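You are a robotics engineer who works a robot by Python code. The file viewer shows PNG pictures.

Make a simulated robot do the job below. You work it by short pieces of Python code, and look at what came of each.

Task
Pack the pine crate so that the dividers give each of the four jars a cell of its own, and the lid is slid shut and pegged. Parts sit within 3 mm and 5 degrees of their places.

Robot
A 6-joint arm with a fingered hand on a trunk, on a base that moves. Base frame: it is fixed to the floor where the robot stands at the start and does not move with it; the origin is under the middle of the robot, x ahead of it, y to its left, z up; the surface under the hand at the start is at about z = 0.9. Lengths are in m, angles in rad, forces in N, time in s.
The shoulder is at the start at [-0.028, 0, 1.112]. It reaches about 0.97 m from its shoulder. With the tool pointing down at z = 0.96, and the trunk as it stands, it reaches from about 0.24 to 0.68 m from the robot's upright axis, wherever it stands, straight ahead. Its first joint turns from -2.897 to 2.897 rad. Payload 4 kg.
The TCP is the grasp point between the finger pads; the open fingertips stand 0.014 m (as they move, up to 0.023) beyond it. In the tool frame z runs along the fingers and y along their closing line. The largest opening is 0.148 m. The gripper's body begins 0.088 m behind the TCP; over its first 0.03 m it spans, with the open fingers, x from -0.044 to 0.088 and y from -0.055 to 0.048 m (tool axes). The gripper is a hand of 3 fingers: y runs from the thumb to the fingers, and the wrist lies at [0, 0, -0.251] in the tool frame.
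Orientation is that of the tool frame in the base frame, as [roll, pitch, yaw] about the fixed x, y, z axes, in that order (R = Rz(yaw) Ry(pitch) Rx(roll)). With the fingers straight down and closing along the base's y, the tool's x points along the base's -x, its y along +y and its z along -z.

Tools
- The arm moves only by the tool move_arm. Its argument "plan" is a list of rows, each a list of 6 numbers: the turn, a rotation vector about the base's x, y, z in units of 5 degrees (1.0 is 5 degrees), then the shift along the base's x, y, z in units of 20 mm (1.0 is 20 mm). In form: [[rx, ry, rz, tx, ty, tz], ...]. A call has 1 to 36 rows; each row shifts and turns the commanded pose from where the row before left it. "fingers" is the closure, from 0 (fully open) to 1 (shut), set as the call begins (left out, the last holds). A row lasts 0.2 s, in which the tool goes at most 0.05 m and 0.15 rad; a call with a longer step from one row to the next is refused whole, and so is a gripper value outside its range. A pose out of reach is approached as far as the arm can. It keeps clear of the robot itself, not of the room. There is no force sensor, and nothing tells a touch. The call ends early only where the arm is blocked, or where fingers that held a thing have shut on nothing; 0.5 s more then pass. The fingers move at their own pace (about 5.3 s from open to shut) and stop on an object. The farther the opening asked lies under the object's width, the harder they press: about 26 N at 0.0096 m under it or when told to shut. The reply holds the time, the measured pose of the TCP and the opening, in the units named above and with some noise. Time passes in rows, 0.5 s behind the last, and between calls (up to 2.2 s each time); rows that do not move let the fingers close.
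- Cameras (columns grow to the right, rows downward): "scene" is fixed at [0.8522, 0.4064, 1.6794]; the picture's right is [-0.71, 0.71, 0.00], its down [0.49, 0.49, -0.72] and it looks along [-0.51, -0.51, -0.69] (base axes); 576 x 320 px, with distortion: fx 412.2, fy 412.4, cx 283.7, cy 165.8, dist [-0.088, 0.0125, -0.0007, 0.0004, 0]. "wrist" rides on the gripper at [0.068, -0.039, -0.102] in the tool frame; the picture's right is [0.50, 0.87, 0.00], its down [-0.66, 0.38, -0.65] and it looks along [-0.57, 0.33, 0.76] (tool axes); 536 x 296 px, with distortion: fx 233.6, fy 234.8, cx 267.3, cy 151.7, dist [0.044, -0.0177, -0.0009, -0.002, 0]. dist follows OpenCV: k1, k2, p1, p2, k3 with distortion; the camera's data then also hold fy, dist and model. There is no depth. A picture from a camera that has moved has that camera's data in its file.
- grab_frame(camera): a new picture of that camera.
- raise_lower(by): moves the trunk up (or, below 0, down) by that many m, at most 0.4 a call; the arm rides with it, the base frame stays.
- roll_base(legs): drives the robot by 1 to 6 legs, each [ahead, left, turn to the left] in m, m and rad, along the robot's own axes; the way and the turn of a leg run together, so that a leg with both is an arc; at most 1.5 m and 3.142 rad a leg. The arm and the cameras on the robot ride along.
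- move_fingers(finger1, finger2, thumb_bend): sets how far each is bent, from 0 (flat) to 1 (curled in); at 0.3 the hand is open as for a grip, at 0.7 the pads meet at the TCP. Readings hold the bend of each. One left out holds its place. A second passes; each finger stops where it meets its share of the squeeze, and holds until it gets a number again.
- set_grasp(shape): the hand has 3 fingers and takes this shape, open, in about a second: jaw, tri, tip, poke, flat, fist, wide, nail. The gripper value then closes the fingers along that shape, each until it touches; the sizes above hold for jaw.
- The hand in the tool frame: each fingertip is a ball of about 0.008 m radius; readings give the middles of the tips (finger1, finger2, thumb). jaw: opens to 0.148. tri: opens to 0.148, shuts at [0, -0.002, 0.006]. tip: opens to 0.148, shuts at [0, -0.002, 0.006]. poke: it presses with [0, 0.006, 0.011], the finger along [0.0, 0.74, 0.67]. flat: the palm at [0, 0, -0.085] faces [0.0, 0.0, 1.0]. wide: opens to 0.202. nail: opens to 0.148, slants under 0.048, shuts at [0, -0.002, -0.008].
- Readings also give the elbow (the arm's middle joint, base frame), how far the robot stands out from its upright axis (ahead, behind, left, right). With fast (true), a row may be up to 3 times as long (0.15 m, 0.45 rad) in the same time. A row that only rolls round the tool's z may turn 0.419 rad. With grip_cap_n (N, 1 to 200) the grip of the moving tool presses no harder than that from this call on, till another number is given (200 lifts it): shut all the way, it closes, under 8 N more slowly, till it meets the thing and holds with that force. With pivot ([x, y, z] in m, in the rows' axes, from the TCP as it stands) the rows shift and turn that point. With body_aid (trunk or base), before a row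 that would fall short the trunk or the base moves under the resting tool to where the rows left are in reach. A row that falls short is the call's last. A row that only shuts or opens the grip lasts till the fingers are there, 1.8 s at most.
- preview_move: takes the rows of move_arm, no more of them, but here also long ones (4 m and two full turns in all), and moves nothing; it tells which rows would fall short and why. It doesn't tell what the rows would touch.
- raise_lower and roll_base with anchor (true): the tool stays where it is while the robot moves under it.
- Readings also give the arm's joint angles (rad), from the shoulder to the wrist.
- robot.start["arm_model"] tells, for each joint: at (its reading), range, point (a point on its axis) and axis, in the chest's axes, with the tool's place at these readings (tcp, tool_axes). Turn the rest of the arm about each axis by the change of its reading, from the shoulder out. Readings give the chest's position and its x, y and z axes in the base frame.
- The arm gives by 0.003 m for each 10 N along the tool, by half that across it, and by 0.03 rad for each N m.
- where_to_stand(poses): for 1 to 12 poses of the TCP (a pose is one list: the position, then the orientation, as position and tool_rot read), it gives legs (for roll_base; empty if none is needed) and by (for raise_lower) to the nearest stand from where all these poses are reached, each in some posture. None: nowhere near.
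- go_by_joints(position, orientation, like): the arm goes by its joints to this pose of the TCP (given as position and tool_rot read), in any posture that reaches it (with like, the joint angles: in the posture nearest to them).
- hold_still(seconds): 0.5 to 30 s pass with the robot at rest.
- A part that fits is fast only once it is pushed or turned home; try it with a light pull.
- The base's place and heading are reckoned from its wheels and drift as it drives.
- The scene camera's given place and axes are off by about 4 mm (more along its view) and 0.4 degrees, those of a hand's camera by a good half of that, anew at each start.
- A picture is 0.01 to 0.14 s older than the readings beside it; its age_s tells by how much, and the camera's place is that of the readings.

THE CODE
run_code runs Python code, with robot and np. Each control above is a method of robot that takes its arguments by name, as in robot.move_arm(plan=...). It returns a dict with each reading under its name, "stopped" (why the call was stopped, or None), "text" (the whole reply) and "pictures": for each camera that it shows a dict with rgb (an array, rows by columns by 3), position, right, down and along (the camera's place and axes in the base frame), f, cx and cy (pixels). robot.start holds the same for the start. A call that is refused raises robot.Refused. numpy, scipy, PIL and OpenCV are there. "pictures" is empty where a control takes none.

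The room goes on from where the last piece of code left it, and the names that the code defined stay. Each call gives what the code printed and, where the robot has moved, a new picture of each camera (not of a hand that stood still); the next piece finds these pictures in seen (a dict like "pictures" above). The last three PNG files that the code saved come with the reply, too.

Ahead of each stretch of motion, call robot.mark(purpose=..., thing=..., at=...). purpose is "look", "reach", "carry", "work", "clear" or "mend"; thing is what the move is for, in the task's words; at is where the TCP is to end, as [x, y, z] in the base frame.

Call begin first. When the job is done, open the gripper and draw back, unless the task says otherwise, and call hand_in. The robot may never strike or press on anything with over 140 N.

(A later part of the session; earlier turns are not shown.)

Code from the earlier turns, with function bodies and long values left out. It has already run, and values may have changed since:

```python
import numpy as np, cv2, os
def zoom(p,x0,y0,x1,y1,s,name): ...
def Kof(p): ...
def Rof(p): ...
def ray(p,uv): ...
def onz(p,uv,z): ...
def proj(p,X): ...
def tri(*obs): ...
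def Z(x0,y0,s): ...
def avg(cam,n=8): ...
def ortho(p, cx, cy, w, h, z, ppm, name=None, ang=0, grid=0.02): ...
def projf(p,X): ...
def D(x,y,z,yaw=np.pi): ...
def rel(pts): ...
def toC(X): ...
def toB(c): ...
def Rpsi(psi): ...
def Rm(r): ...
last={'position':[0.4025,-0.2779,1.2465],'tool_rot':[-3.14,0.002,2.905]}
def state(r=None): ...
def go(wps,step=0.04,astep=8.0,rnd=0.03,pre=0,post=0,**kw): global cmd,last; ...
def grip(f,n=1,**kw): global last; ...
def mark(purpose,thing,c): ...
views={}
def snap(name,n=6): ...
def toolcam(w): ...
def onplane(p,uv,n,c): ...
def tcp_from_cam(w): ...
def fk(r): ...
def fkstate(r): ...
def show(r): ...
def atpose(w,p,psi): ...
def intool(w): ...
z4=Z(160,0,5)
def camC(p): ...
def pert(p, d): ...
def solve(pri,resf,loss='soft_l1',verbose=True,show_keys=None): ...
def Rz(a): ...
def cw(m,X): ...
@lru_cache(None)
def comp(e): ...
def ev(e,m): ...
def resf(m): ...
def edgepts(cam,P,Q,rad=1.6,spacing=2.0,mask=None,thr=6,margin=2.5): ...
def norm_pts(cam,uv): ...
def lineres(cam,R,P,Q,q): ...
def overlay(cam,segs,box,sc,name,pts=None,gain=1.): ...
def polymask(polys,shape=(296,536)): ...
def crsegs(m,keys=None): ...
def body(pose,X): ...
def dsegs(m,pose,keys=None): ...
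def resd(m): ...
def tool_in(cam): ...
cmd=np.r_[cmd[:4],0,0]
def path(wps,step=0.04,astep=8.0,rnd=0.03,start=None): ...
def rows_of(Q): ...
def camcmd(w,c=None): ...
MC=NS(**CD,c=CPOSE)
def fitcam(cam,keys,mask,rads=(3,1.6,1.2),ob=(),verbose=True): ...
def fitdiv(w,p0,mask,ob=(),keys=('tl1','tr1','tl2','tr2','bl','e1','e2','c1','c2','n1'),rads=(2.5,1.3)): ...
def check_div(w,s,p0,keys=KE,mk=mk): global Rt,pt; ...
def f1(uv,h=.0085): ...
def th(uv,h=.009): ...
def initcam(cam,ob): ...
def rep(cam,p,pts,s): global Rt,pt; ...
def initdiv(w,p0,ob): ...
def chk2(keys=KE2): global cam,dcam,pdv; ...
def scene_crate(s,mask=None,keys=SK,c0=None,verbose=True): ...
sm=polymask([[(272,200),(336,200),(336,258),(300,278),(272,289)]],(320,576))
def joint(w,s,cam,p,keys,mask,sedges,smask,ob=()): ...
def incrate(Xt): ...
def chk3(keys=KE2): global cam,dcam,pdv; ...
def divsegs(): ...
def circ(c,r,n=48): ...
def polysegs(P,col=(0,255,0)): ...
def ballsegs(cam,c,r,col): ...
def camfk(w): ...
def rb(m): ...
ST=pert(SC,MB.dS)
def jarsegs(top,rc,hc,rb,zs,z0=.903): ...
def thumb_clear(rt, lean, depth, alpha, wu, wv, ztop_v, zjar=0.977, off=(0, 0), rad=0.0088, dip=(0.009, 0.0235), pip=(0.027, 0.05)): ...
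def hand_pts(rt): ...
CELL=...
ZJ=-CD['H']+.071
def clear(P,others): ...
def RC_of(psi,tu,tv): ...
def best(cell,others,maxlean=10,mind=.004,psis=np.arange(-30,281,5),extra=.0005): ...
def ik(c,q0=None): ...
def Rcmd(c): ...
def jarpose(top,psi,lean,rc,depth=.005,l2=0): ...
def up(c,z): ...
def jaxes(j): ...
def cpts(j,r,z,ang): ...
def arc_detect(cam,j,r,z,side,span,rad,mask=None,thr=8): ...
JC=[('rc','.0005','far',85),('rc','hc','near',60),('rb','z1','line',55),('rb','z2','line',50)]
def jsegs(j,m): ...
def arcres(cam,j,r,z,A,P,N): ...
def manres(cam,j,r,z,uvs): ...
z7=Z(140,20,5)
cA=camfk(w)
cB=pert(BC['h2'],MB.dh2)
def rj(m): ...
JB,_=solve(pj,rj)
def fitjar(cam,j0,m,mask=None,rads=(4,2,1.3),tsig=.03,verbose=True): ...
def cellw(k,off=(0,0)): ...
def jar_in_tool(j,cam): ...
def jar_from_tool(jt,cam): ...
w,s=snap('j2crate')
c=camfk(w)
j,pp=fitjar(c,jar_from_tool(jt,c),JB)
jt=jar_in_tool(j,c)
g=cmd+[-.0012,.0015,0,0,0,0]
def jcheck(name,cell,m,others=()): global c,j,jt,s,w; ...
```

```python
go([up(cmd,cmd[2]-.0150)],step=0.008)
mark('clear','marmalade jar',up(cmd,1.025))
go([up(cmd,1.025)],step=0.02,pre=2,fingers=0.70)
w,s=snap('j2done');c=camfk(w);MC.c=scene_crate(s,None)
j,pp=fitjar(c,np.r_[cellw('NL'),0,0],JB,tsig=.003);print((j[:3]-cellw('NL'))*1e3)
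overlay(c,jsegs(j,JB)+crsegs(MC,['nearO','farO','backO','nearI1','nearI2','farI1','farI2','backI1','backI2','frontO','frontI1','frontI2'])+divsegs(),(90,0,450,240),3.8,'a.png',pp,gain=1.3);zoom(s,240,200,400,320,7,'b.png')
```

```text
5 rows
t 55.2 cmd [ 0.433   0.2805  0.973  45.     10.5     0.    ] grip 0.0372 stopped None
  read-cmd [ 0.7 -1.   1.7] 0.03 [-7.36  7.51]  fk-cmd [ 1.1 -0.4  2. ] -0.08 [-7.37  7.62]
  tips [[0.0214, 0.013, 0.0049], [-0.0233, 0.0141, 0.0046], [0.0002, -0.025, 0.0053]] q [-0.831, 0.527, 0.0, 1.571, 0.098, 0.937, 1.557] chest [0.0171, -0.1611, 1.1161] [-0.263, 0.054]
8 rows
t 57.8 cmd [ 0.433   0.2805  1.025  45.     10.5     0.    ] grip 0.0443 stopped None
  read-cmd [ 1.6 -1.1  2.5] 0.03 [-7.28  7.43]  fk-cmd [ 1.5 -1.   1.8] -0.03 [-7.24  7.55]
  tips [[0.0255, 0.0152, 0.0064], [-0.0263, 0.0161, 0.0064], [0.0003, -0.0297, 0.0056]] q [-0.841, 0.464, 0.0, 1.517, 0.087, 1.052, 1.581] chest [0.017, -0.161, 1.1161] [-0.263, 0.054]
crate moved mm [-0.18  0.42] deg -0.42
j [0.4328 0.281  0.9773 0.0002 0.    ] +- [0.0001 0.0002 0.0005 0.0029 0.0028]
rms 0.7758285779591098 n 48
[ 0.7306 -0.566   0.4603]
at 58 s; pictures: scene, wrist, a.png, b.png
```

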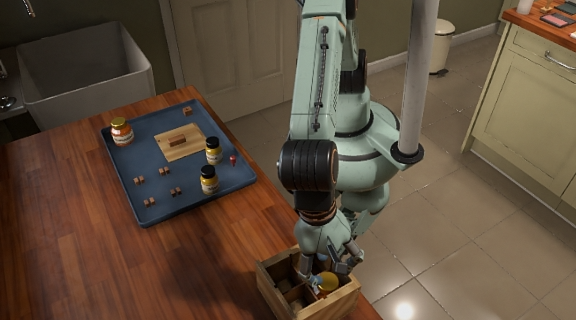

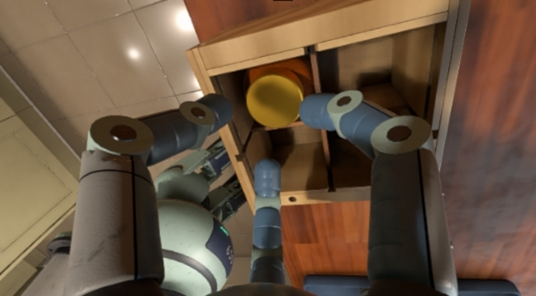

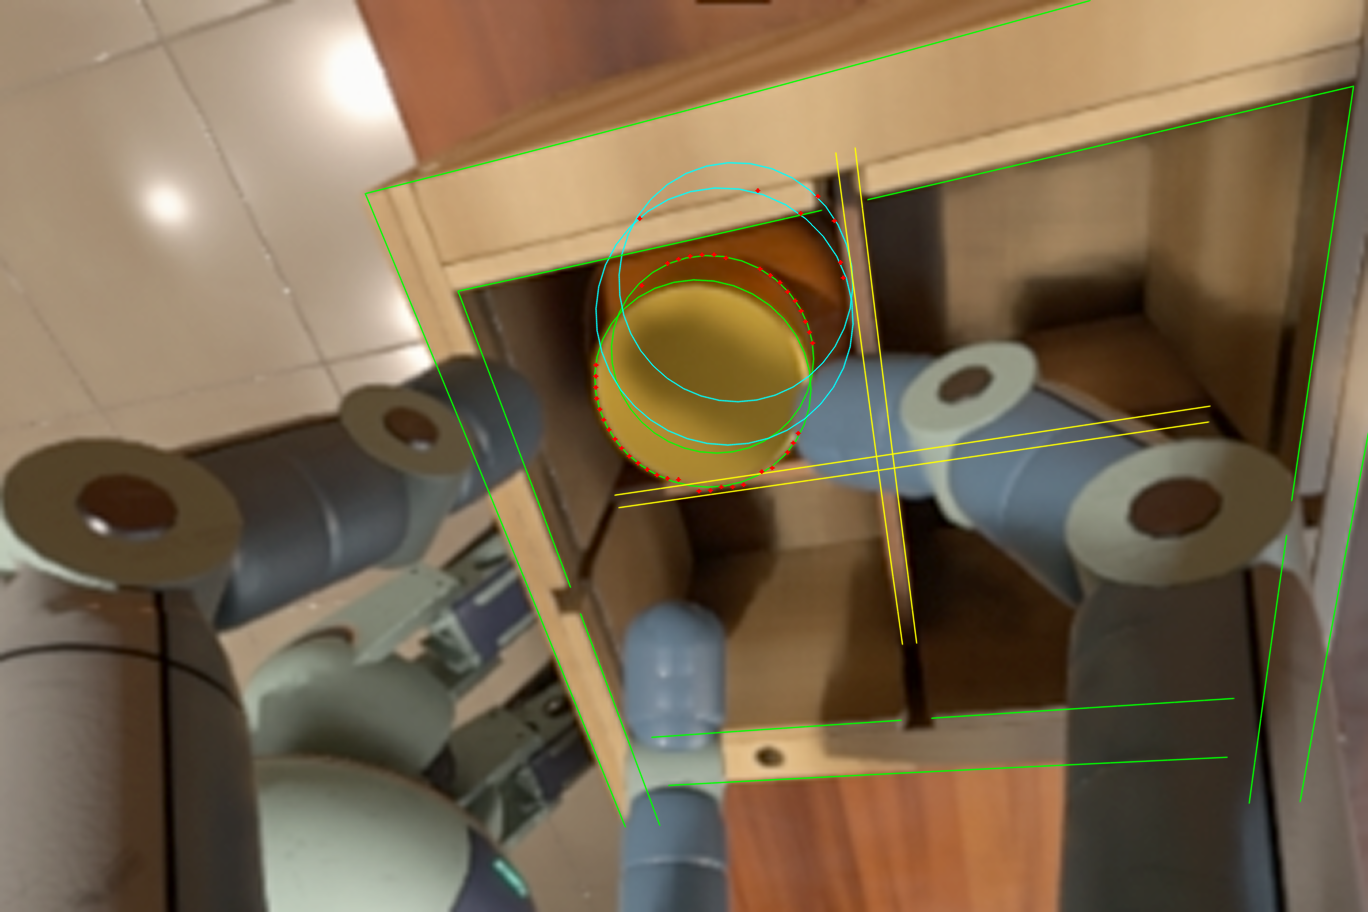

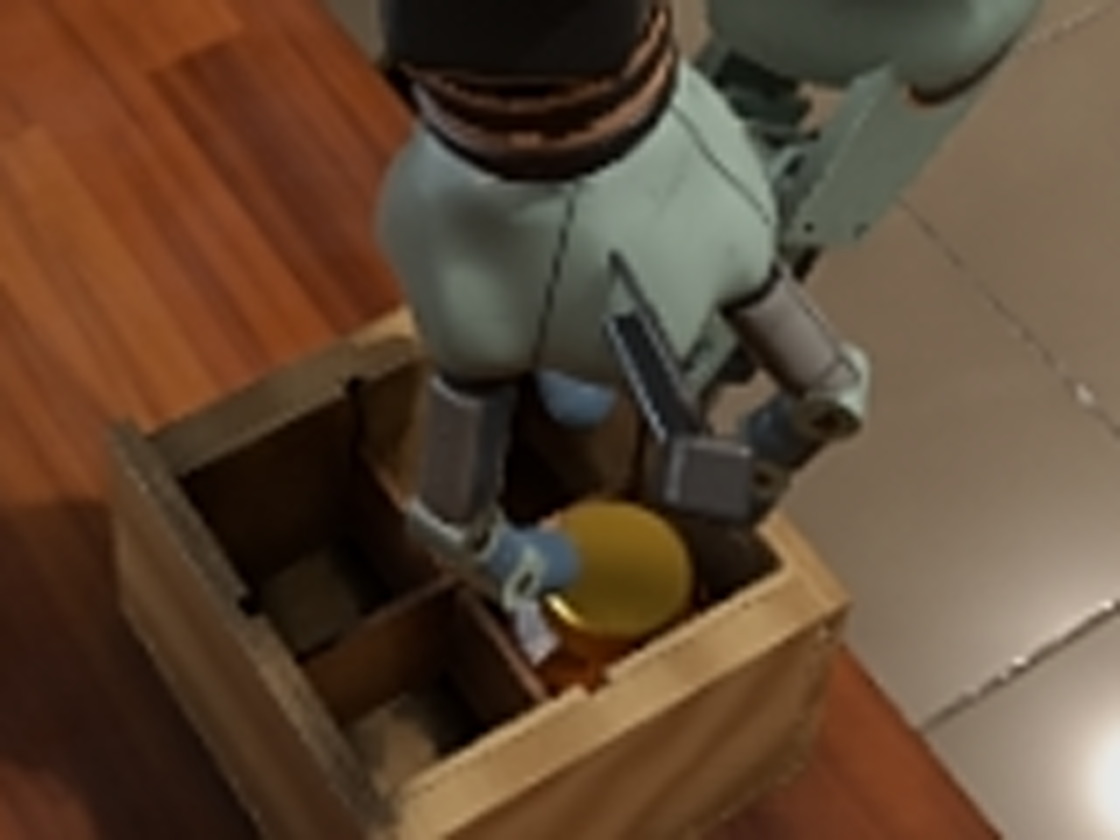

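```python
BIAS=np.array([-.0005,.0012,-.0007,0,0,0])
g=jarpose([.6487,-.4491,.974],180,8.5,.021,depth=.0042)+BIAS
mark('reach','marmalade jar',g)
go([up(g,1.025),g],step=0.045,astep=8.3,rnd=.03,fingers=0.6)
w,s=snap('j1pre');c=camfk(w);MC.c=scene_crate(s)
j,pp=fitjar(c,JB.j1,JB,tsig=.002,rads=(6,3,1.5));overlay(c,jsegs(j,JB),(160,30,380,220),5,'a.png',pp)
```

```text
21 rows
t 62.4 cmd [  0.6482  -0.4471   0.9705 180.       8.5      0.    ] grip 0.0594 stopped None
  read-cmd [ 3.4 -1.4  1.2] 0.02 [ 0.17 -8.48]  fk-cmd [ 2.8 -1.2  0.7] -0.08 [ 0.27 -8.49]
  tips [[0.0332, 0.0191, 0.0064], [-0.0313, 0.0189, 0.0065], [-0.0004, -0.0376, 0.0059]] q [0.447, 0.677, 0.0, 1.237, -0.082, 1.031, -1.967] chest [0.0171, -0.161, 1.1161] [-0.263, 0.054]
crate moved mm [-0.17  0.37] deg -0.3
j [ 0.6471 -0.4482  0.9733 -0.      0.0003] +- [0.0012 0.0003 0.0013 0.002  0.002 ]
rms 1.0633796723129745 n 10
at 62 s; pictures: scene, wrist, a.png
```

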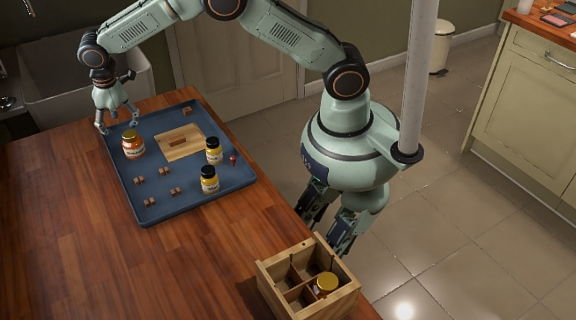

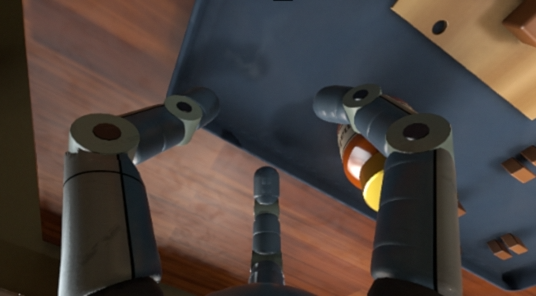

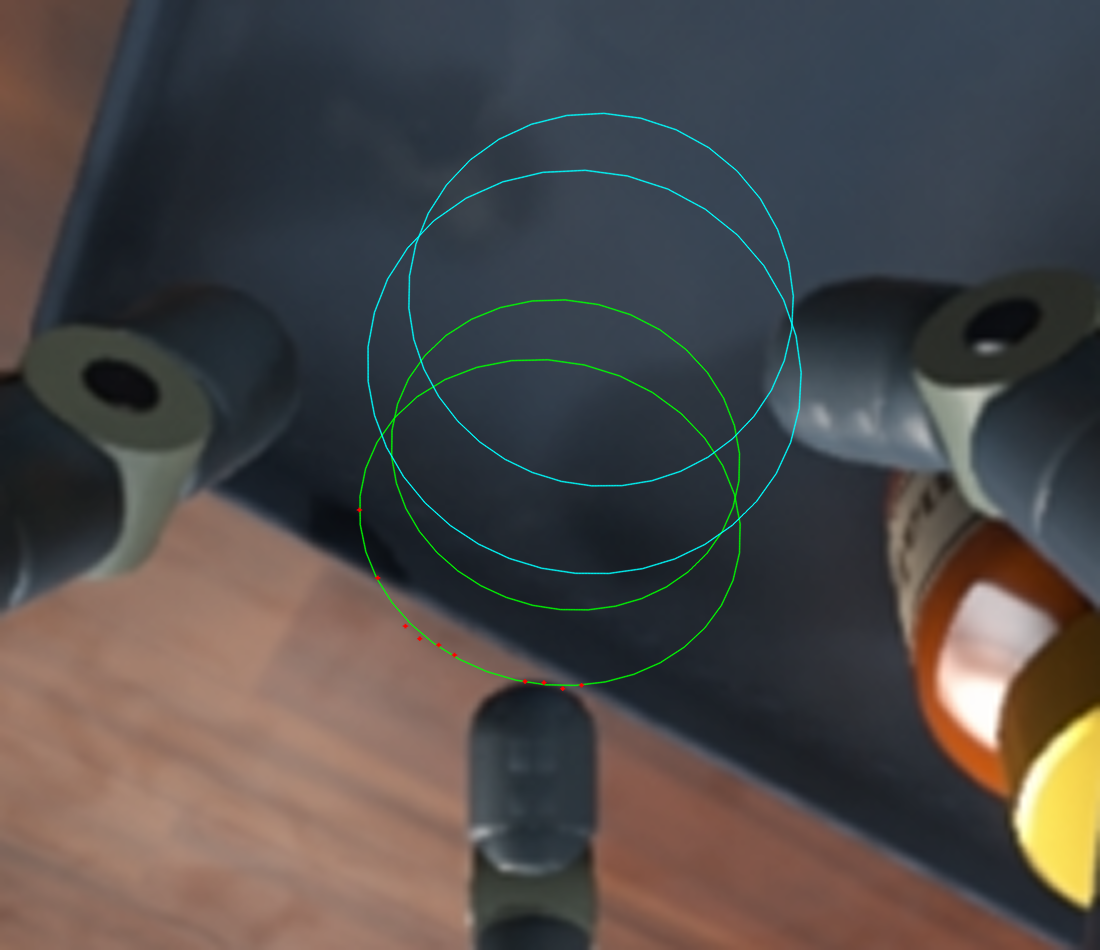

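```python
zoom(views['j2done'][1],90,85,270,235,6,'a.png');zoom(s,90,85,270,235,6,'b.png');zoom(w,300,60,470,240,6,'c.png')
```

```text
at 62 s; pictures: a.png, b.png, c.png
```

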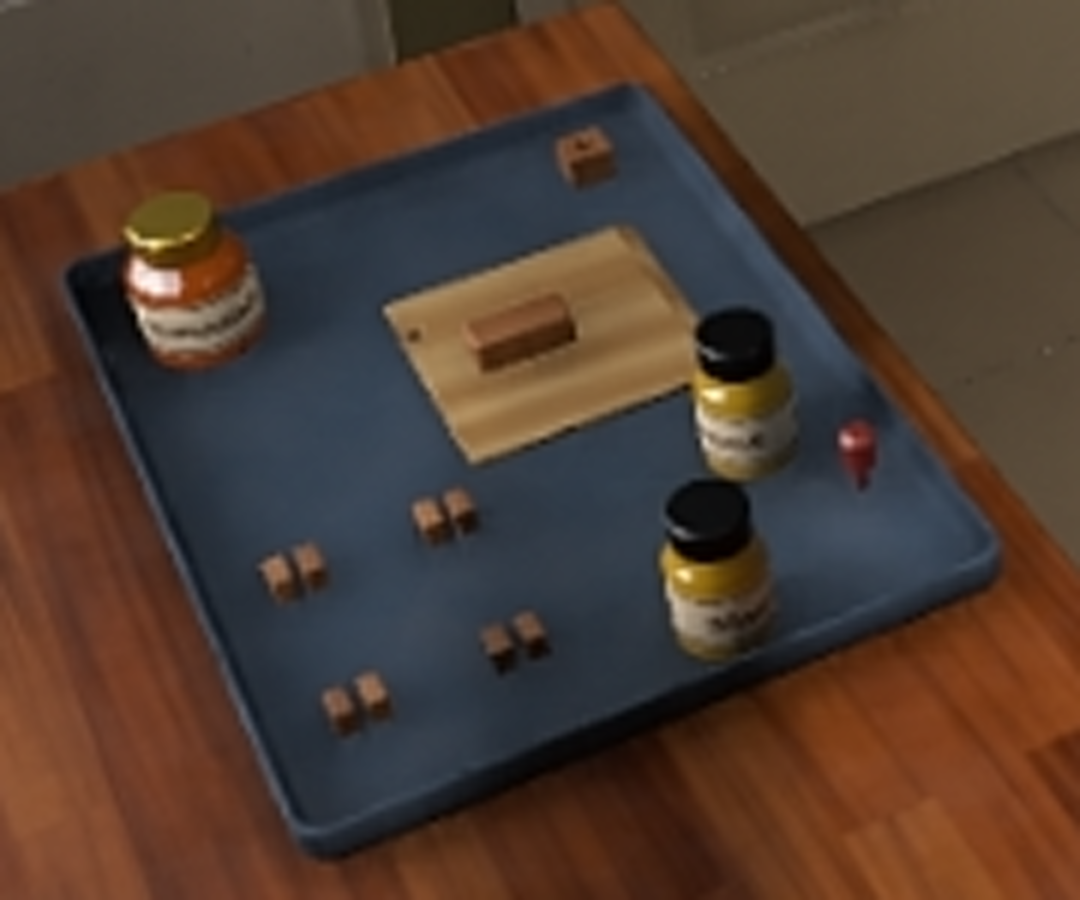

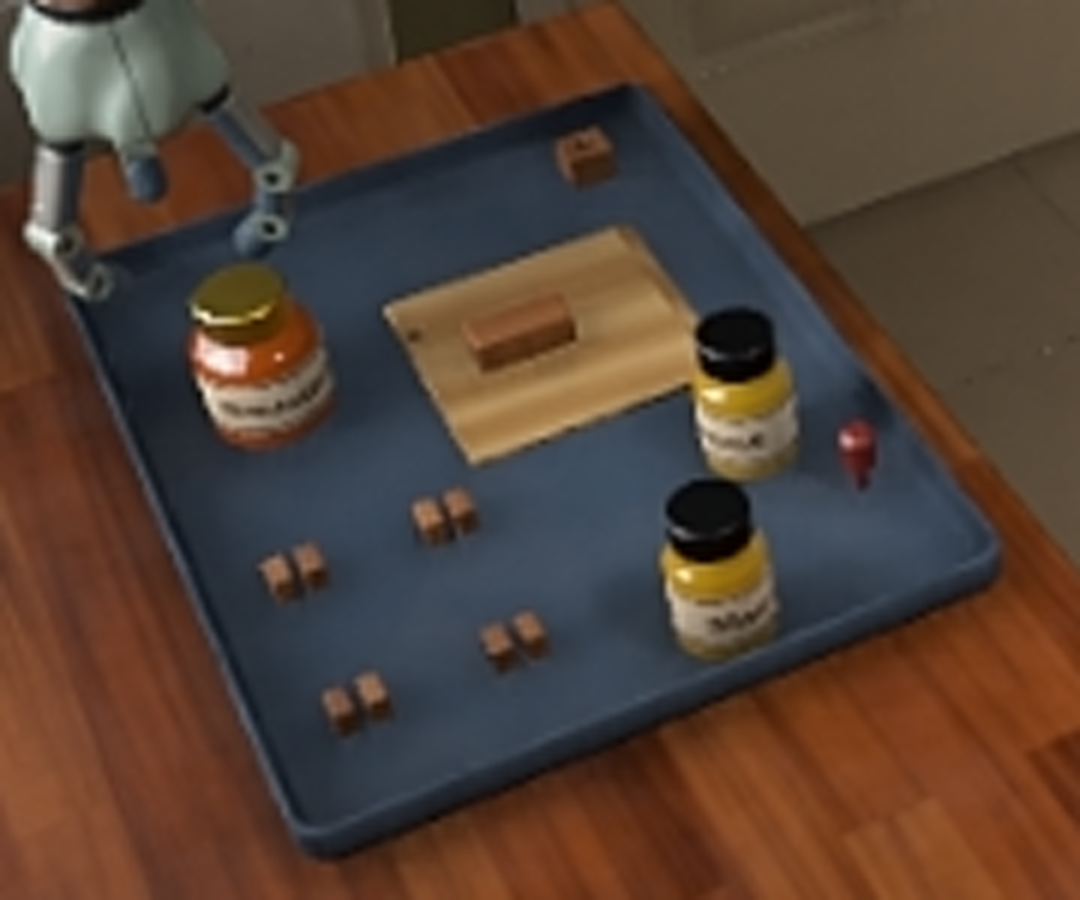

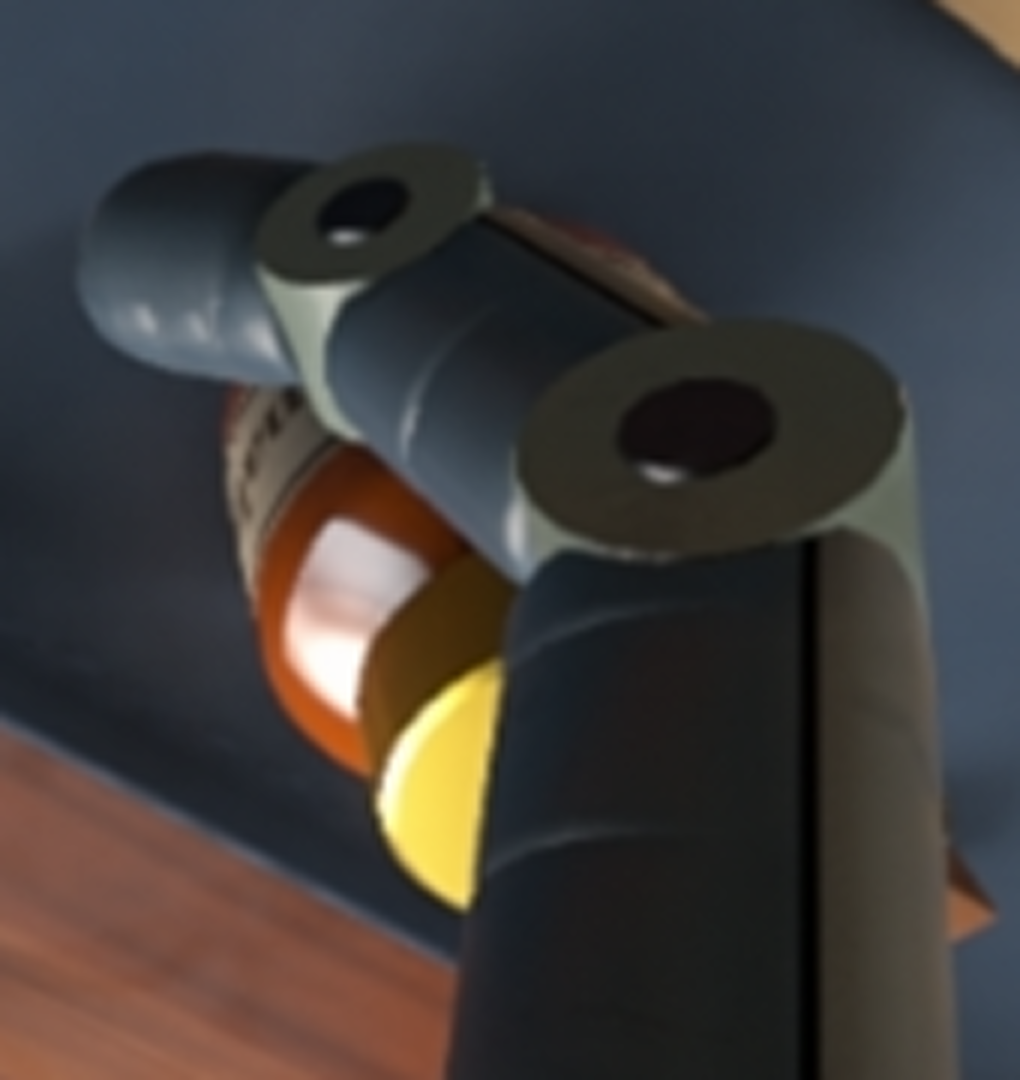

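```python
z8=Z(90,85,6);z9=Z(300,60,6)
X=onz(ST,z8(238,294),.974)+(JB.j1[:3]-onz(ST,z8(170,221),.974));print(X)
m,_=solve({'j':(np.r_[X[:2],.974,0,0],np.array([.002,.002,.0005,.001,.001]))},lambda m:np.r_[manres(c,m.j,JB.rc,.0005,np.array([z9(*u) for u in[(376,800),(465,910),(497,660),(415,712)]])),manres(c,m.j,JB.rc,JB.hc,np.array([z9(*u) for u in[(362,680),(420,585)]]))]/.5)
J1=m.j;assert np.linalg.norm(J1[:2]-X[:2])<.005
g=jarpose(np.r_[J1[:2],.974],180,8.5,.021,depth=.0042)+BIAS+[-.001,0,0,0,0,0]
mark('mend','marmalade jar',g)
go([up(cmd,1.008),up(g,1.008),g],step=0.025,rnd=.018)
w,s=snap('j1pre2');c=camfk(w)
j,pp=fitjar(c,J1,JB,tsig=.002,rads=(6,3,1.5));overlay(c,jsegs(j,JB),(160,30,380,220),5,'a.png',pp)
def centre_err(j,m,depth):
    pf=fkstate(last)[0];return jarpose(j[:3],cmd[3],cmd[4],m.rc,depth=depth,l2=cmd[5])[:3]-pf
print(centre_err(j,JB,.0042))
```

```text
[ 0.6354 -0.3759  0.9736]
j [ 0.6342 -0.3652  0.974   0.0001  0.    ] +- [0.0004 0.0004 0.0005 0.001  0.001 ]
rms 1.3844625587417898 n 6
Traceback (most recent call last):
  File "code51", line 5, in <module>
    J1=m.j;assert np.linalg.norm(J1[:2]-X[:2])<.005
                  ^^^^^^^^^^^^^^^^^^^^^^^^^^^^^^^^^
AssertionError
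at 62 s; pictures: none, as the robot has not moved
```

```python
w2,s2=snap('j1preb');c2=camfk(w2);print(w['age_s'],s['age_s'],w2['age_s'],s2['age_s'])
print(np.abs(w2['rgb'].astype(float)-w['rgb'])[90:220,330:420].mean(),np.abs(s2['rgb'].astype(float)-s['rgb'])[125:165,115:150].mean())
A=np.r_[X,0,0]
overlay(c2,jsegs(J1,JB)+[(a,b,(255,0,0)) for a,b,_ in jsegs(A,JB)],(300,60,470,240),6,'a.png')
overlay(dict(ST,rgb=s2['rgb']),jsegs(J1,JB)+[(a,b,(255,0,0)) for a,b,_ in jsegs(A,JB)],(105,115,165,170),16,'b.png')
overlay(dict(ST,rgb=views['j2done'][1]['rgb']),jsegs(JB.j1,JB),(95,105,155,160),16,'c.png')
```

```text
0.031 0.066 0.031 0.066
1.746923076923077 0.3435714285714286
at 62 s; pictures: a.png, b.png, c.png
```

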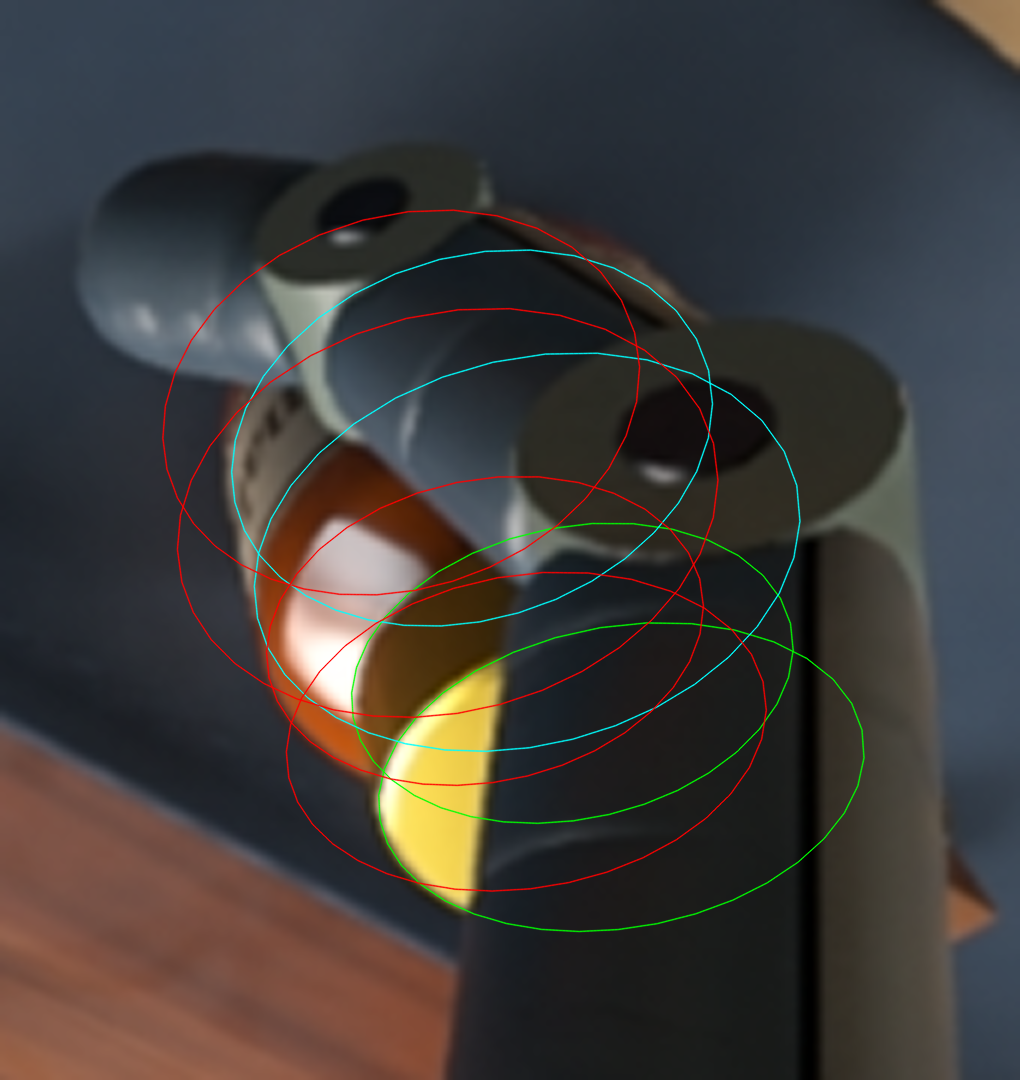

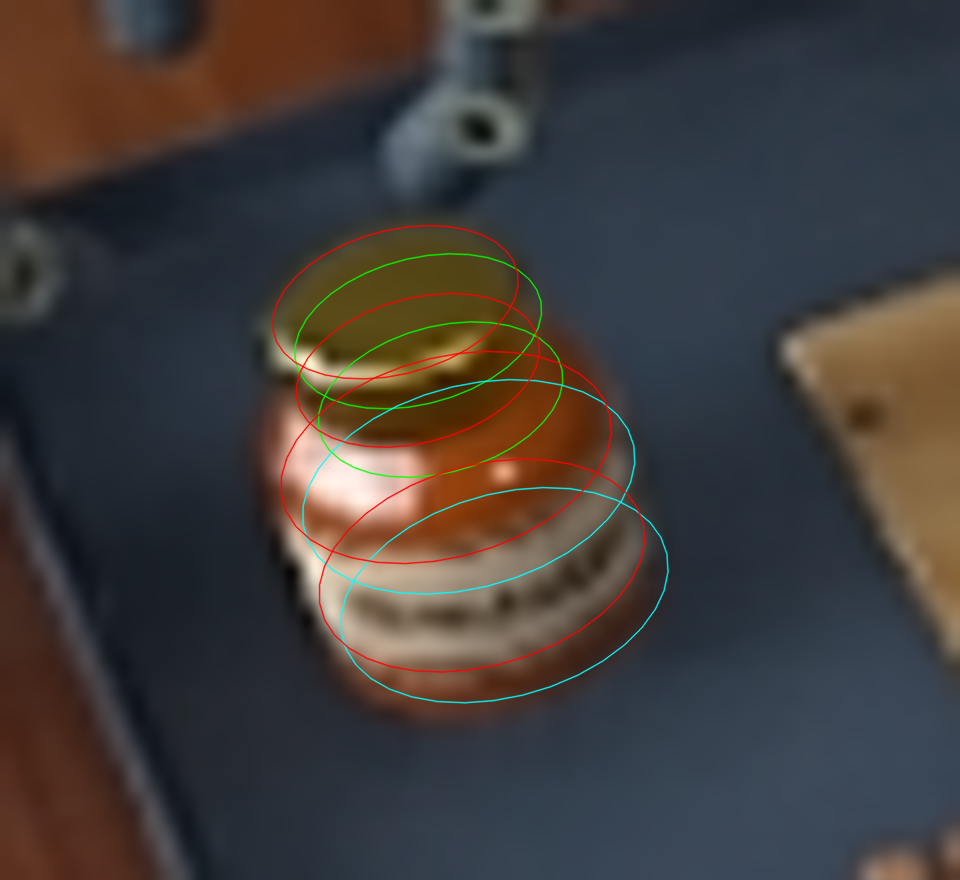

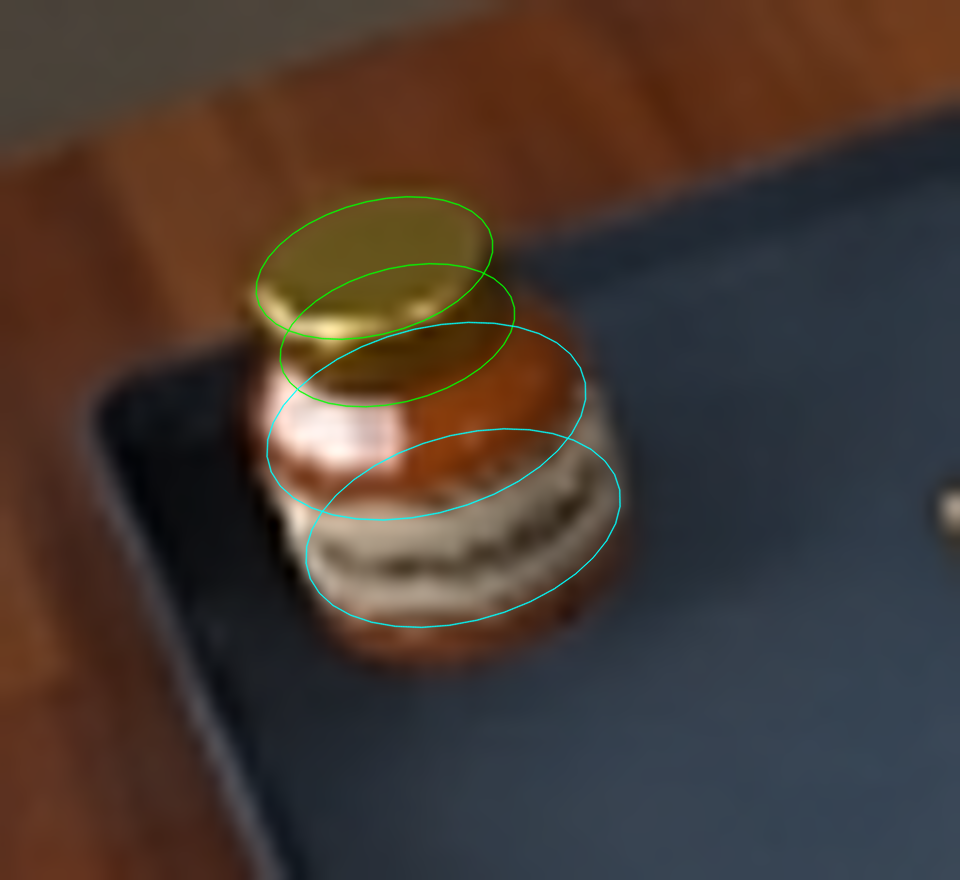

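```python
print('hole',onz(c2,(440,27),.9065),'earlier',onz(cA,z7(405,666),.9065))
print('corner',onz(c2,(391,9),.9065),'earlier',onz(cA,z7(535,760),.9065))
print('holder',onz(c2,(519,183),.915),onz(c2,(502,165),.915),'earlier',[onz(cB,z4(*u),.915) for u in[(430,657),(467,597)]])
pt,Rt=tool_in(c2);sc_=dict(ST,rgb=s2['rgb']);sg=[]
for p in last['fingertips']:sg+=ballsegs(sc_,pt+Rt@p,.0085,(0,255,0))
overlay(sc_,sg,(85,90,165,170),12,'a.png')
pt,Rt=tool_in(cA);sc_=dict(ST,rgb=views['j2pre'][1]['rgb']);sg=[]
for p in views['j2pre'][0]['r']['fingertips']:sg+=ballsegs(sc_,pt+Rt@p,.0085,(0,255,0))
overlay(sc_,sg,(85,90,165,170),12,'b.png')
a=views['j2pre'][1]['rgb'];b=s2['rgb'];zoom(np.hstack([a[90:250,290:430],b[90:250,290:430],np.clip(128+2*(b.astype(int)-a),0,255).astype(np.uint8)[90:250,290:430]]),0,0,420,160,3.3,'c.png')
print(last['text']);print(tcp_from_cam(w2))
```

```text
hole [ 0.5607 -0.3871  0.9065] earlier [ 0.5609 -0.3864  0.9065]
corner [ 0.5684 -0.4185  0.9065] earlier [ 0.5694 -0.417   0.9065]
holder [ 0.6047 -0.2452  0.915 ] [ 0.6011 -0.272   0.915 ] earlier [array([ 0.603 , -0.2589,  0.915 ]), array([ 0.603 , -0.2441,  0.915 ])]
time: 62.4
position: [0.5275, -0.5894, 0.9717]
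tool_rot: [-2.993, 0.003, 2.904]
grip_width: 0.0594
shape: jaw
bend: [0.54, 0.54, 0.54]
fingertips: [[0.0332, 0.0191, 0.0064], [-0.0313, 0.0189, 0.0065], [-0.0004, -0.0376, 0.0059]]
joint angles: [0.447, 0.677, 0.0, 1.237, -0.082, 1.031, -1.967]
elbow: [0.2864, -0.3412, 1.3438]
joints allow a turn about the tool's z of: [4.887, -1.047]
trunk travel left (down, up): [-0.263, 0.054]
robot x, y, heading: [0.0713, -0.1714, -0.237]
stands out: [0.606, 0.286, 0.36, 0.365]
chest position: [0.0171, -0.161, 1.1161]
chest axes: [[0.9624, -0.2303, -0.1441], [0.2328, 0.9725, 0.0], [0.1401, -0.0335, 0.9896]]
(array([ 0.6537, -0.4472,  0.9694]), np.float64(180.0), array([ 0.1088, -8.4976]))
at 62 s; pictures: a.png, b.png, c.png
```

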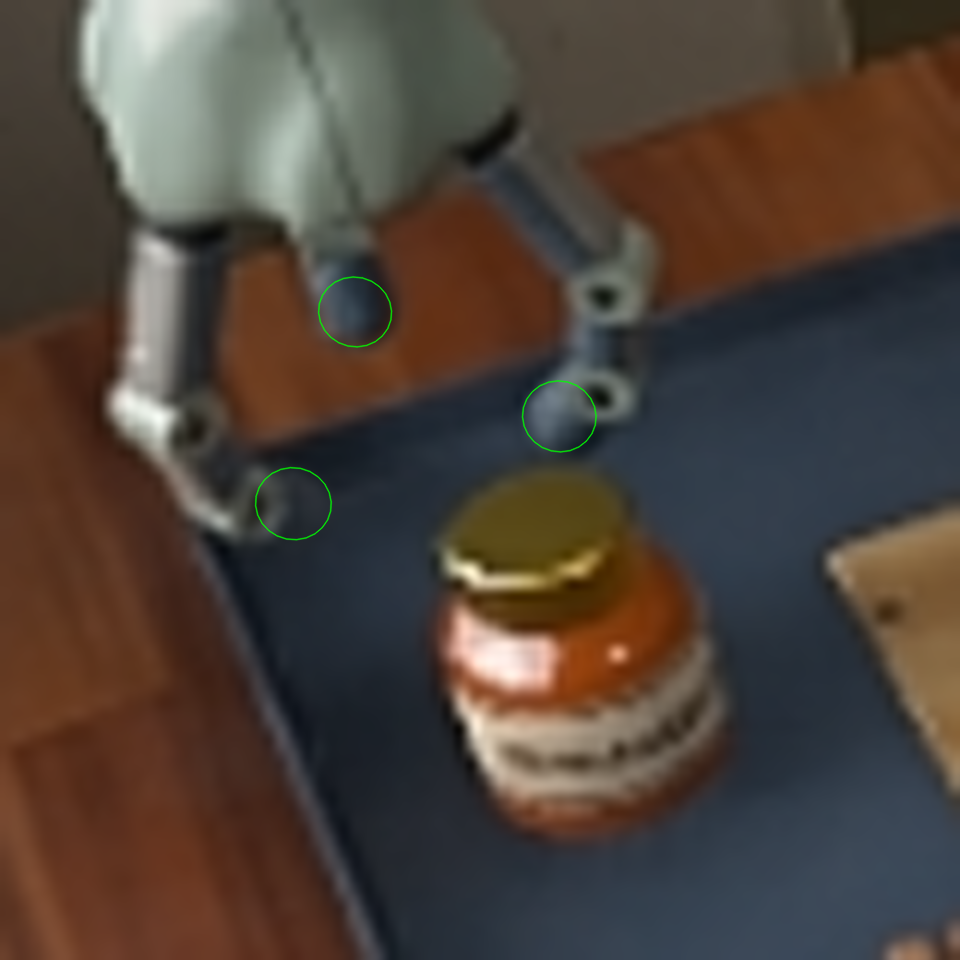

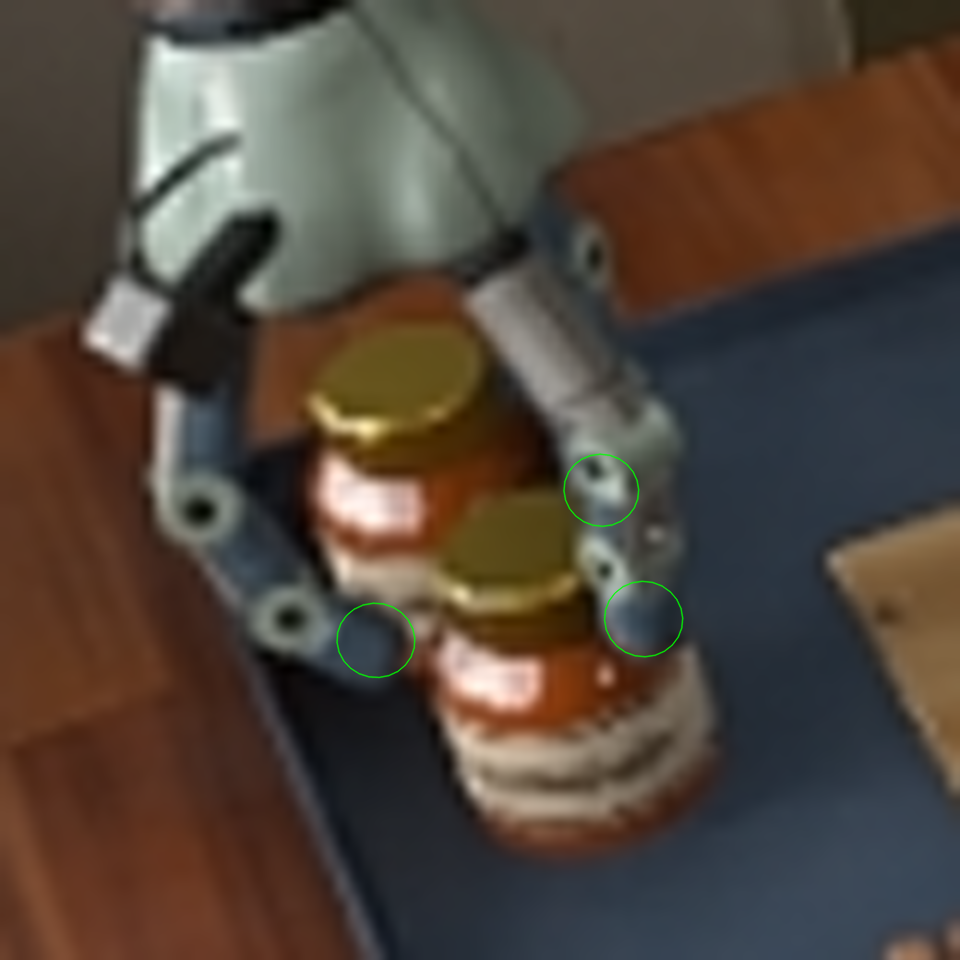

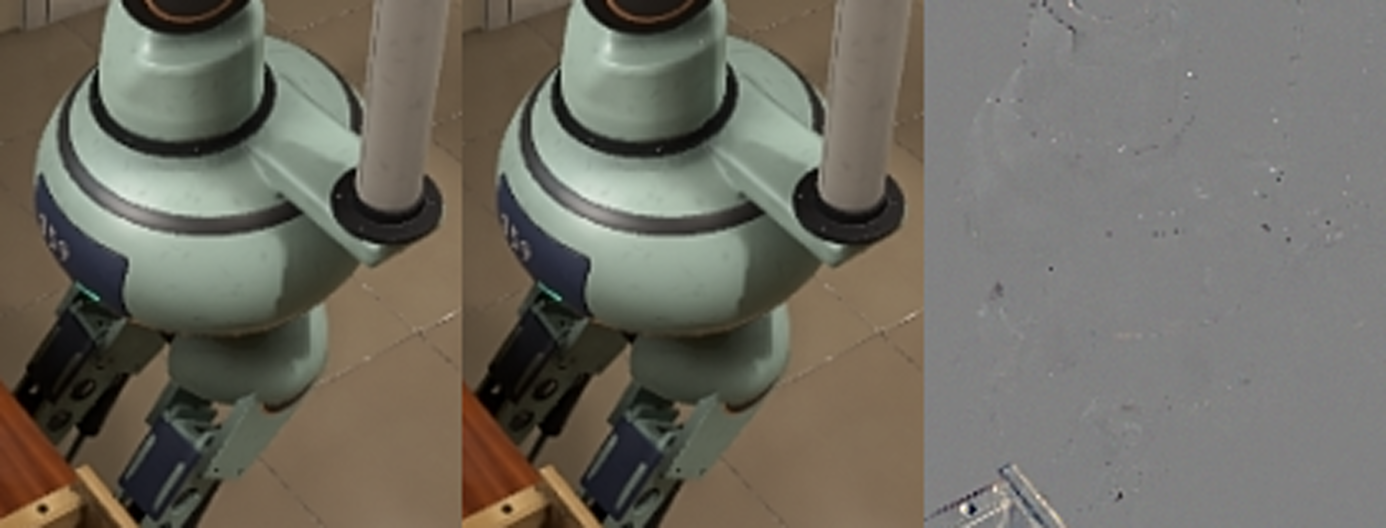

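```python
mark('mend','marmalade jar',[.635,-.37,.97])
last=robot.hold_still(seconds=1.0);show(last)
w,s=snap('j1prec');c=camfk(w)
overlay(c,jsegs(J1,JB),(236,20,536,280),4,'a.png')
overlay(dict(ST,rgb=s['rgb']),jsegs(J1,JB)+[(a,b,(255,0,0)) for a,b,_ in jsegs(A,JB)],(105,115,185,190),12,'b.png')
```

```text
t 63.4 cmd [  0.6482  -0.4471   0.9705 180.       8.5      0.    ] grip 0.0594 stopped None
  read-cmd [ 3.2 -1.1  1.6] 0.02 [ 0.29 -8.48]  fk-cmd [ 3.7 -0.1  2. ] 0.04 [ 0.4  -8.52]
  tips [[0.0332, 0.0191, 0.0064], [-0.0313, 0.0189, 0.0065], [-0.0004, -0.0376, 0.0059]] q [0.445, 0.675, 0.0, 1.237, -0.082, 1.031, -1.967] chest [0.017, -0.161, 1.1161] [-0.263, 0.054]
at 63 s; pictures: scene, wrist, a.png, b.png
```

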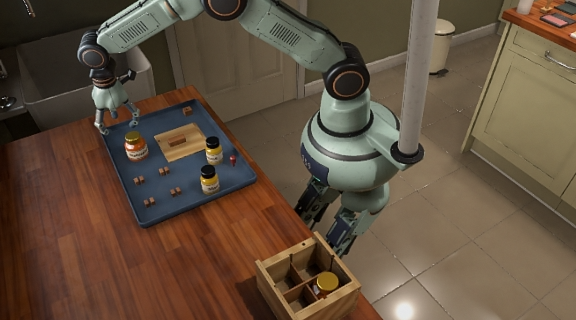

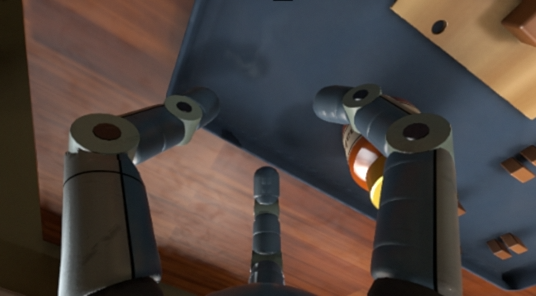

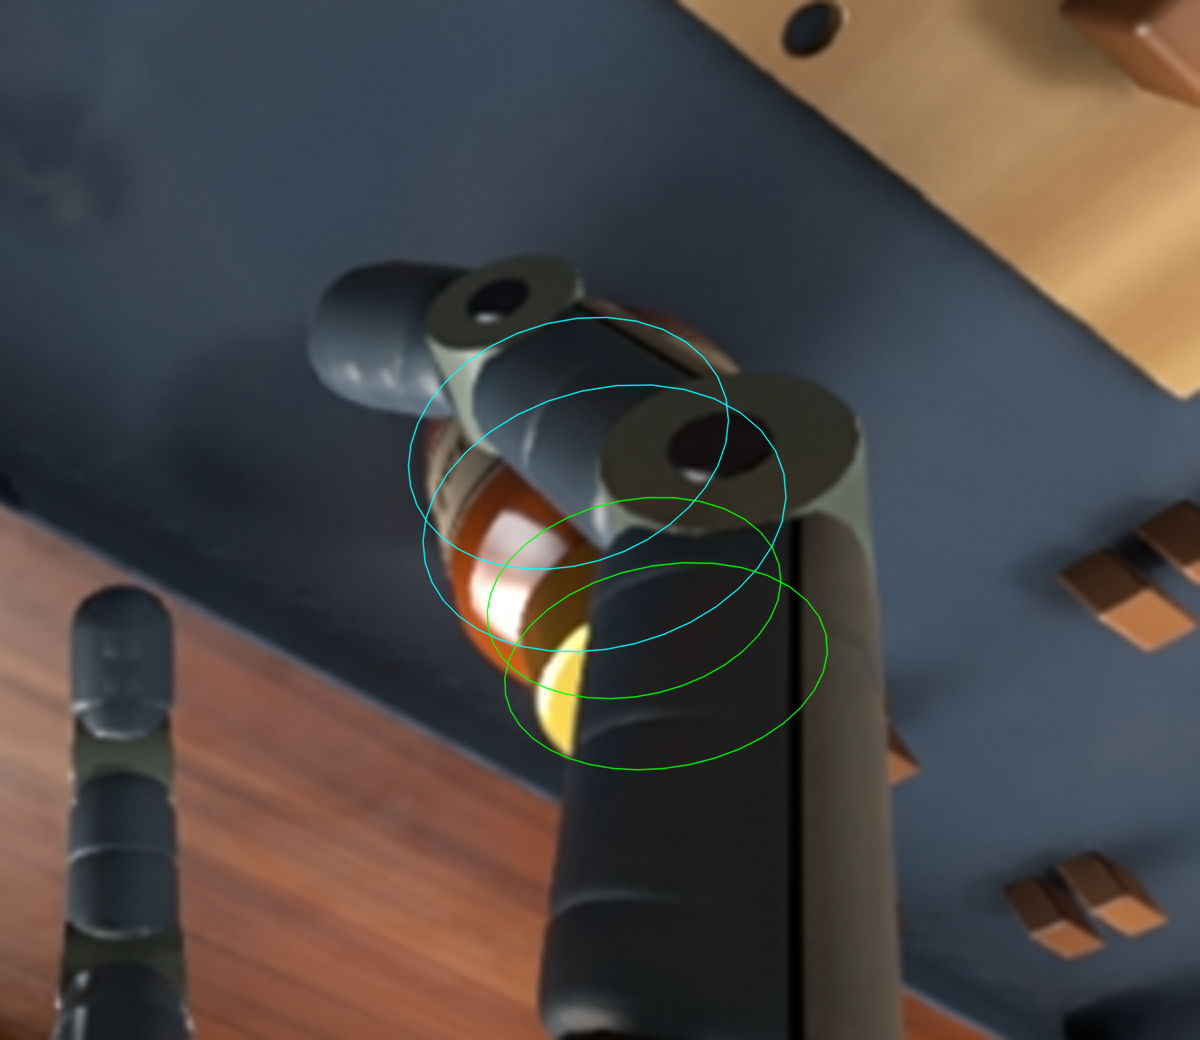

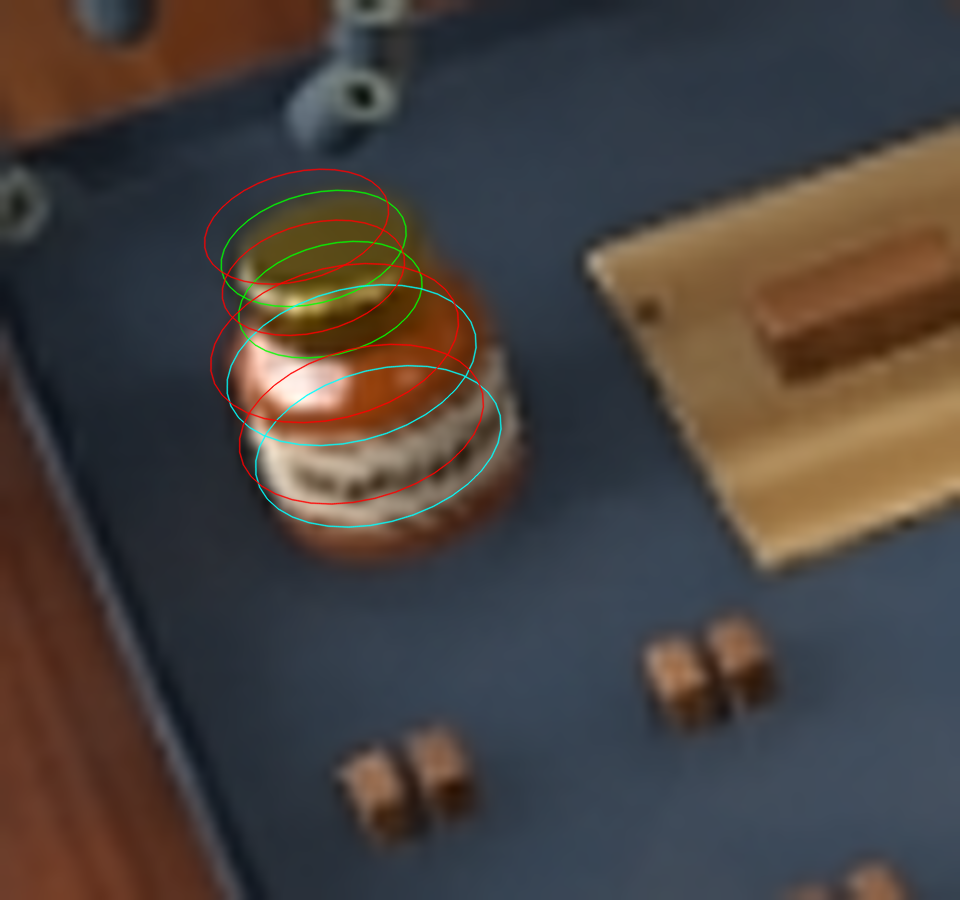

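```python
X=onz(ST,Z(105,115,12)(331,256),.974)+(JB.j1[:3]-onz(ST,z8(170,221),.974));print(X)
z9=Z(236,20,4)
m,_=solve({'j':(np.r_[X[:2],.974,0,0],np.array([.002,.002,.0005,.001,.001]))},lambda m:np.r_[manres(c,m.j,JB.rc,.0005,np.array([z9(*u) for u in[(536,700),(572,755),(588,624)]])),manres(c,m.j,JB.rc,JB.hc,np.array([z9(*u) for u in[(521,620),(570,552)]]))]/.5)
J1=m.j;assert np.linalg.norm(J1[:2]-X[:2])<.004
g=jarpose(np.r_[J1[:2],.974],180,8.5,.021,depth=.0042)+BIAS+[-.0015,-.0005,-.0005,0,0,0]
mark('mend','marmalade jar',g)
go([up(cmd,1.008),up(g,1.008),g],step=0.025,rnd=.018)
w,s=snap('j1pre2');c=camfk(w)
j,pp=fitjar(c,J1,JB,tsig=.002,rads=(6,3,1.5));overlay(c,jsegs(j,JB),(160,30,380,220),5,'a.png',pp)
def centre_err(j,m,depth):
    pf=fkstate(last)[0];return jarpose(j[:3],cmd[3],cmd[4],m.rc,depth=depth,l2=cmd[5])[:3]-pf
print(centre_err(j,JB,.0042))
```

```text
[ 0.6313 -0.3616  0.9736]
j [ 0.6334 -0.3591  0.9741  0.      0.    ] +- [0.0004 0.0005 0.0005 0.001  0.001 ]
rms 0.8556285404240701 n 5
9 rows
t 65.6 cmd [  0.6314  -0.3576   0.97   180.       8.5      0.    ] grip 0.0594 stopped None
  read-cmd [ 1.3 -1.3  1.5] 0.08 [-0.04 -8.48]  fk-cmd [ 0.1 -0.9  0.8] 0.05 [-0.08 -8.44]
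  tips [[0.0332, 0.0191, 0.0064], [-0.0313, 0.0189, 0.0065], [-0.0004, -0.0376, 0.0059]] q [0.314, 0.541, 0.0, 1.482, -0.12, 0.941, -1.81] chest [0.017, -0.161, 1.1161] [-0.263, 0.054]
j [ 0.6313 -0.3611  0.9742  0.0005 -0.0517] +- [0.0002 0.0001 0.0002 0.002  0.0056]
rms 0.839440651197946 n 61
[-0.0002 -0.0018  0.0006]
at 66 s; pictures: scene, wrist, a.png
```

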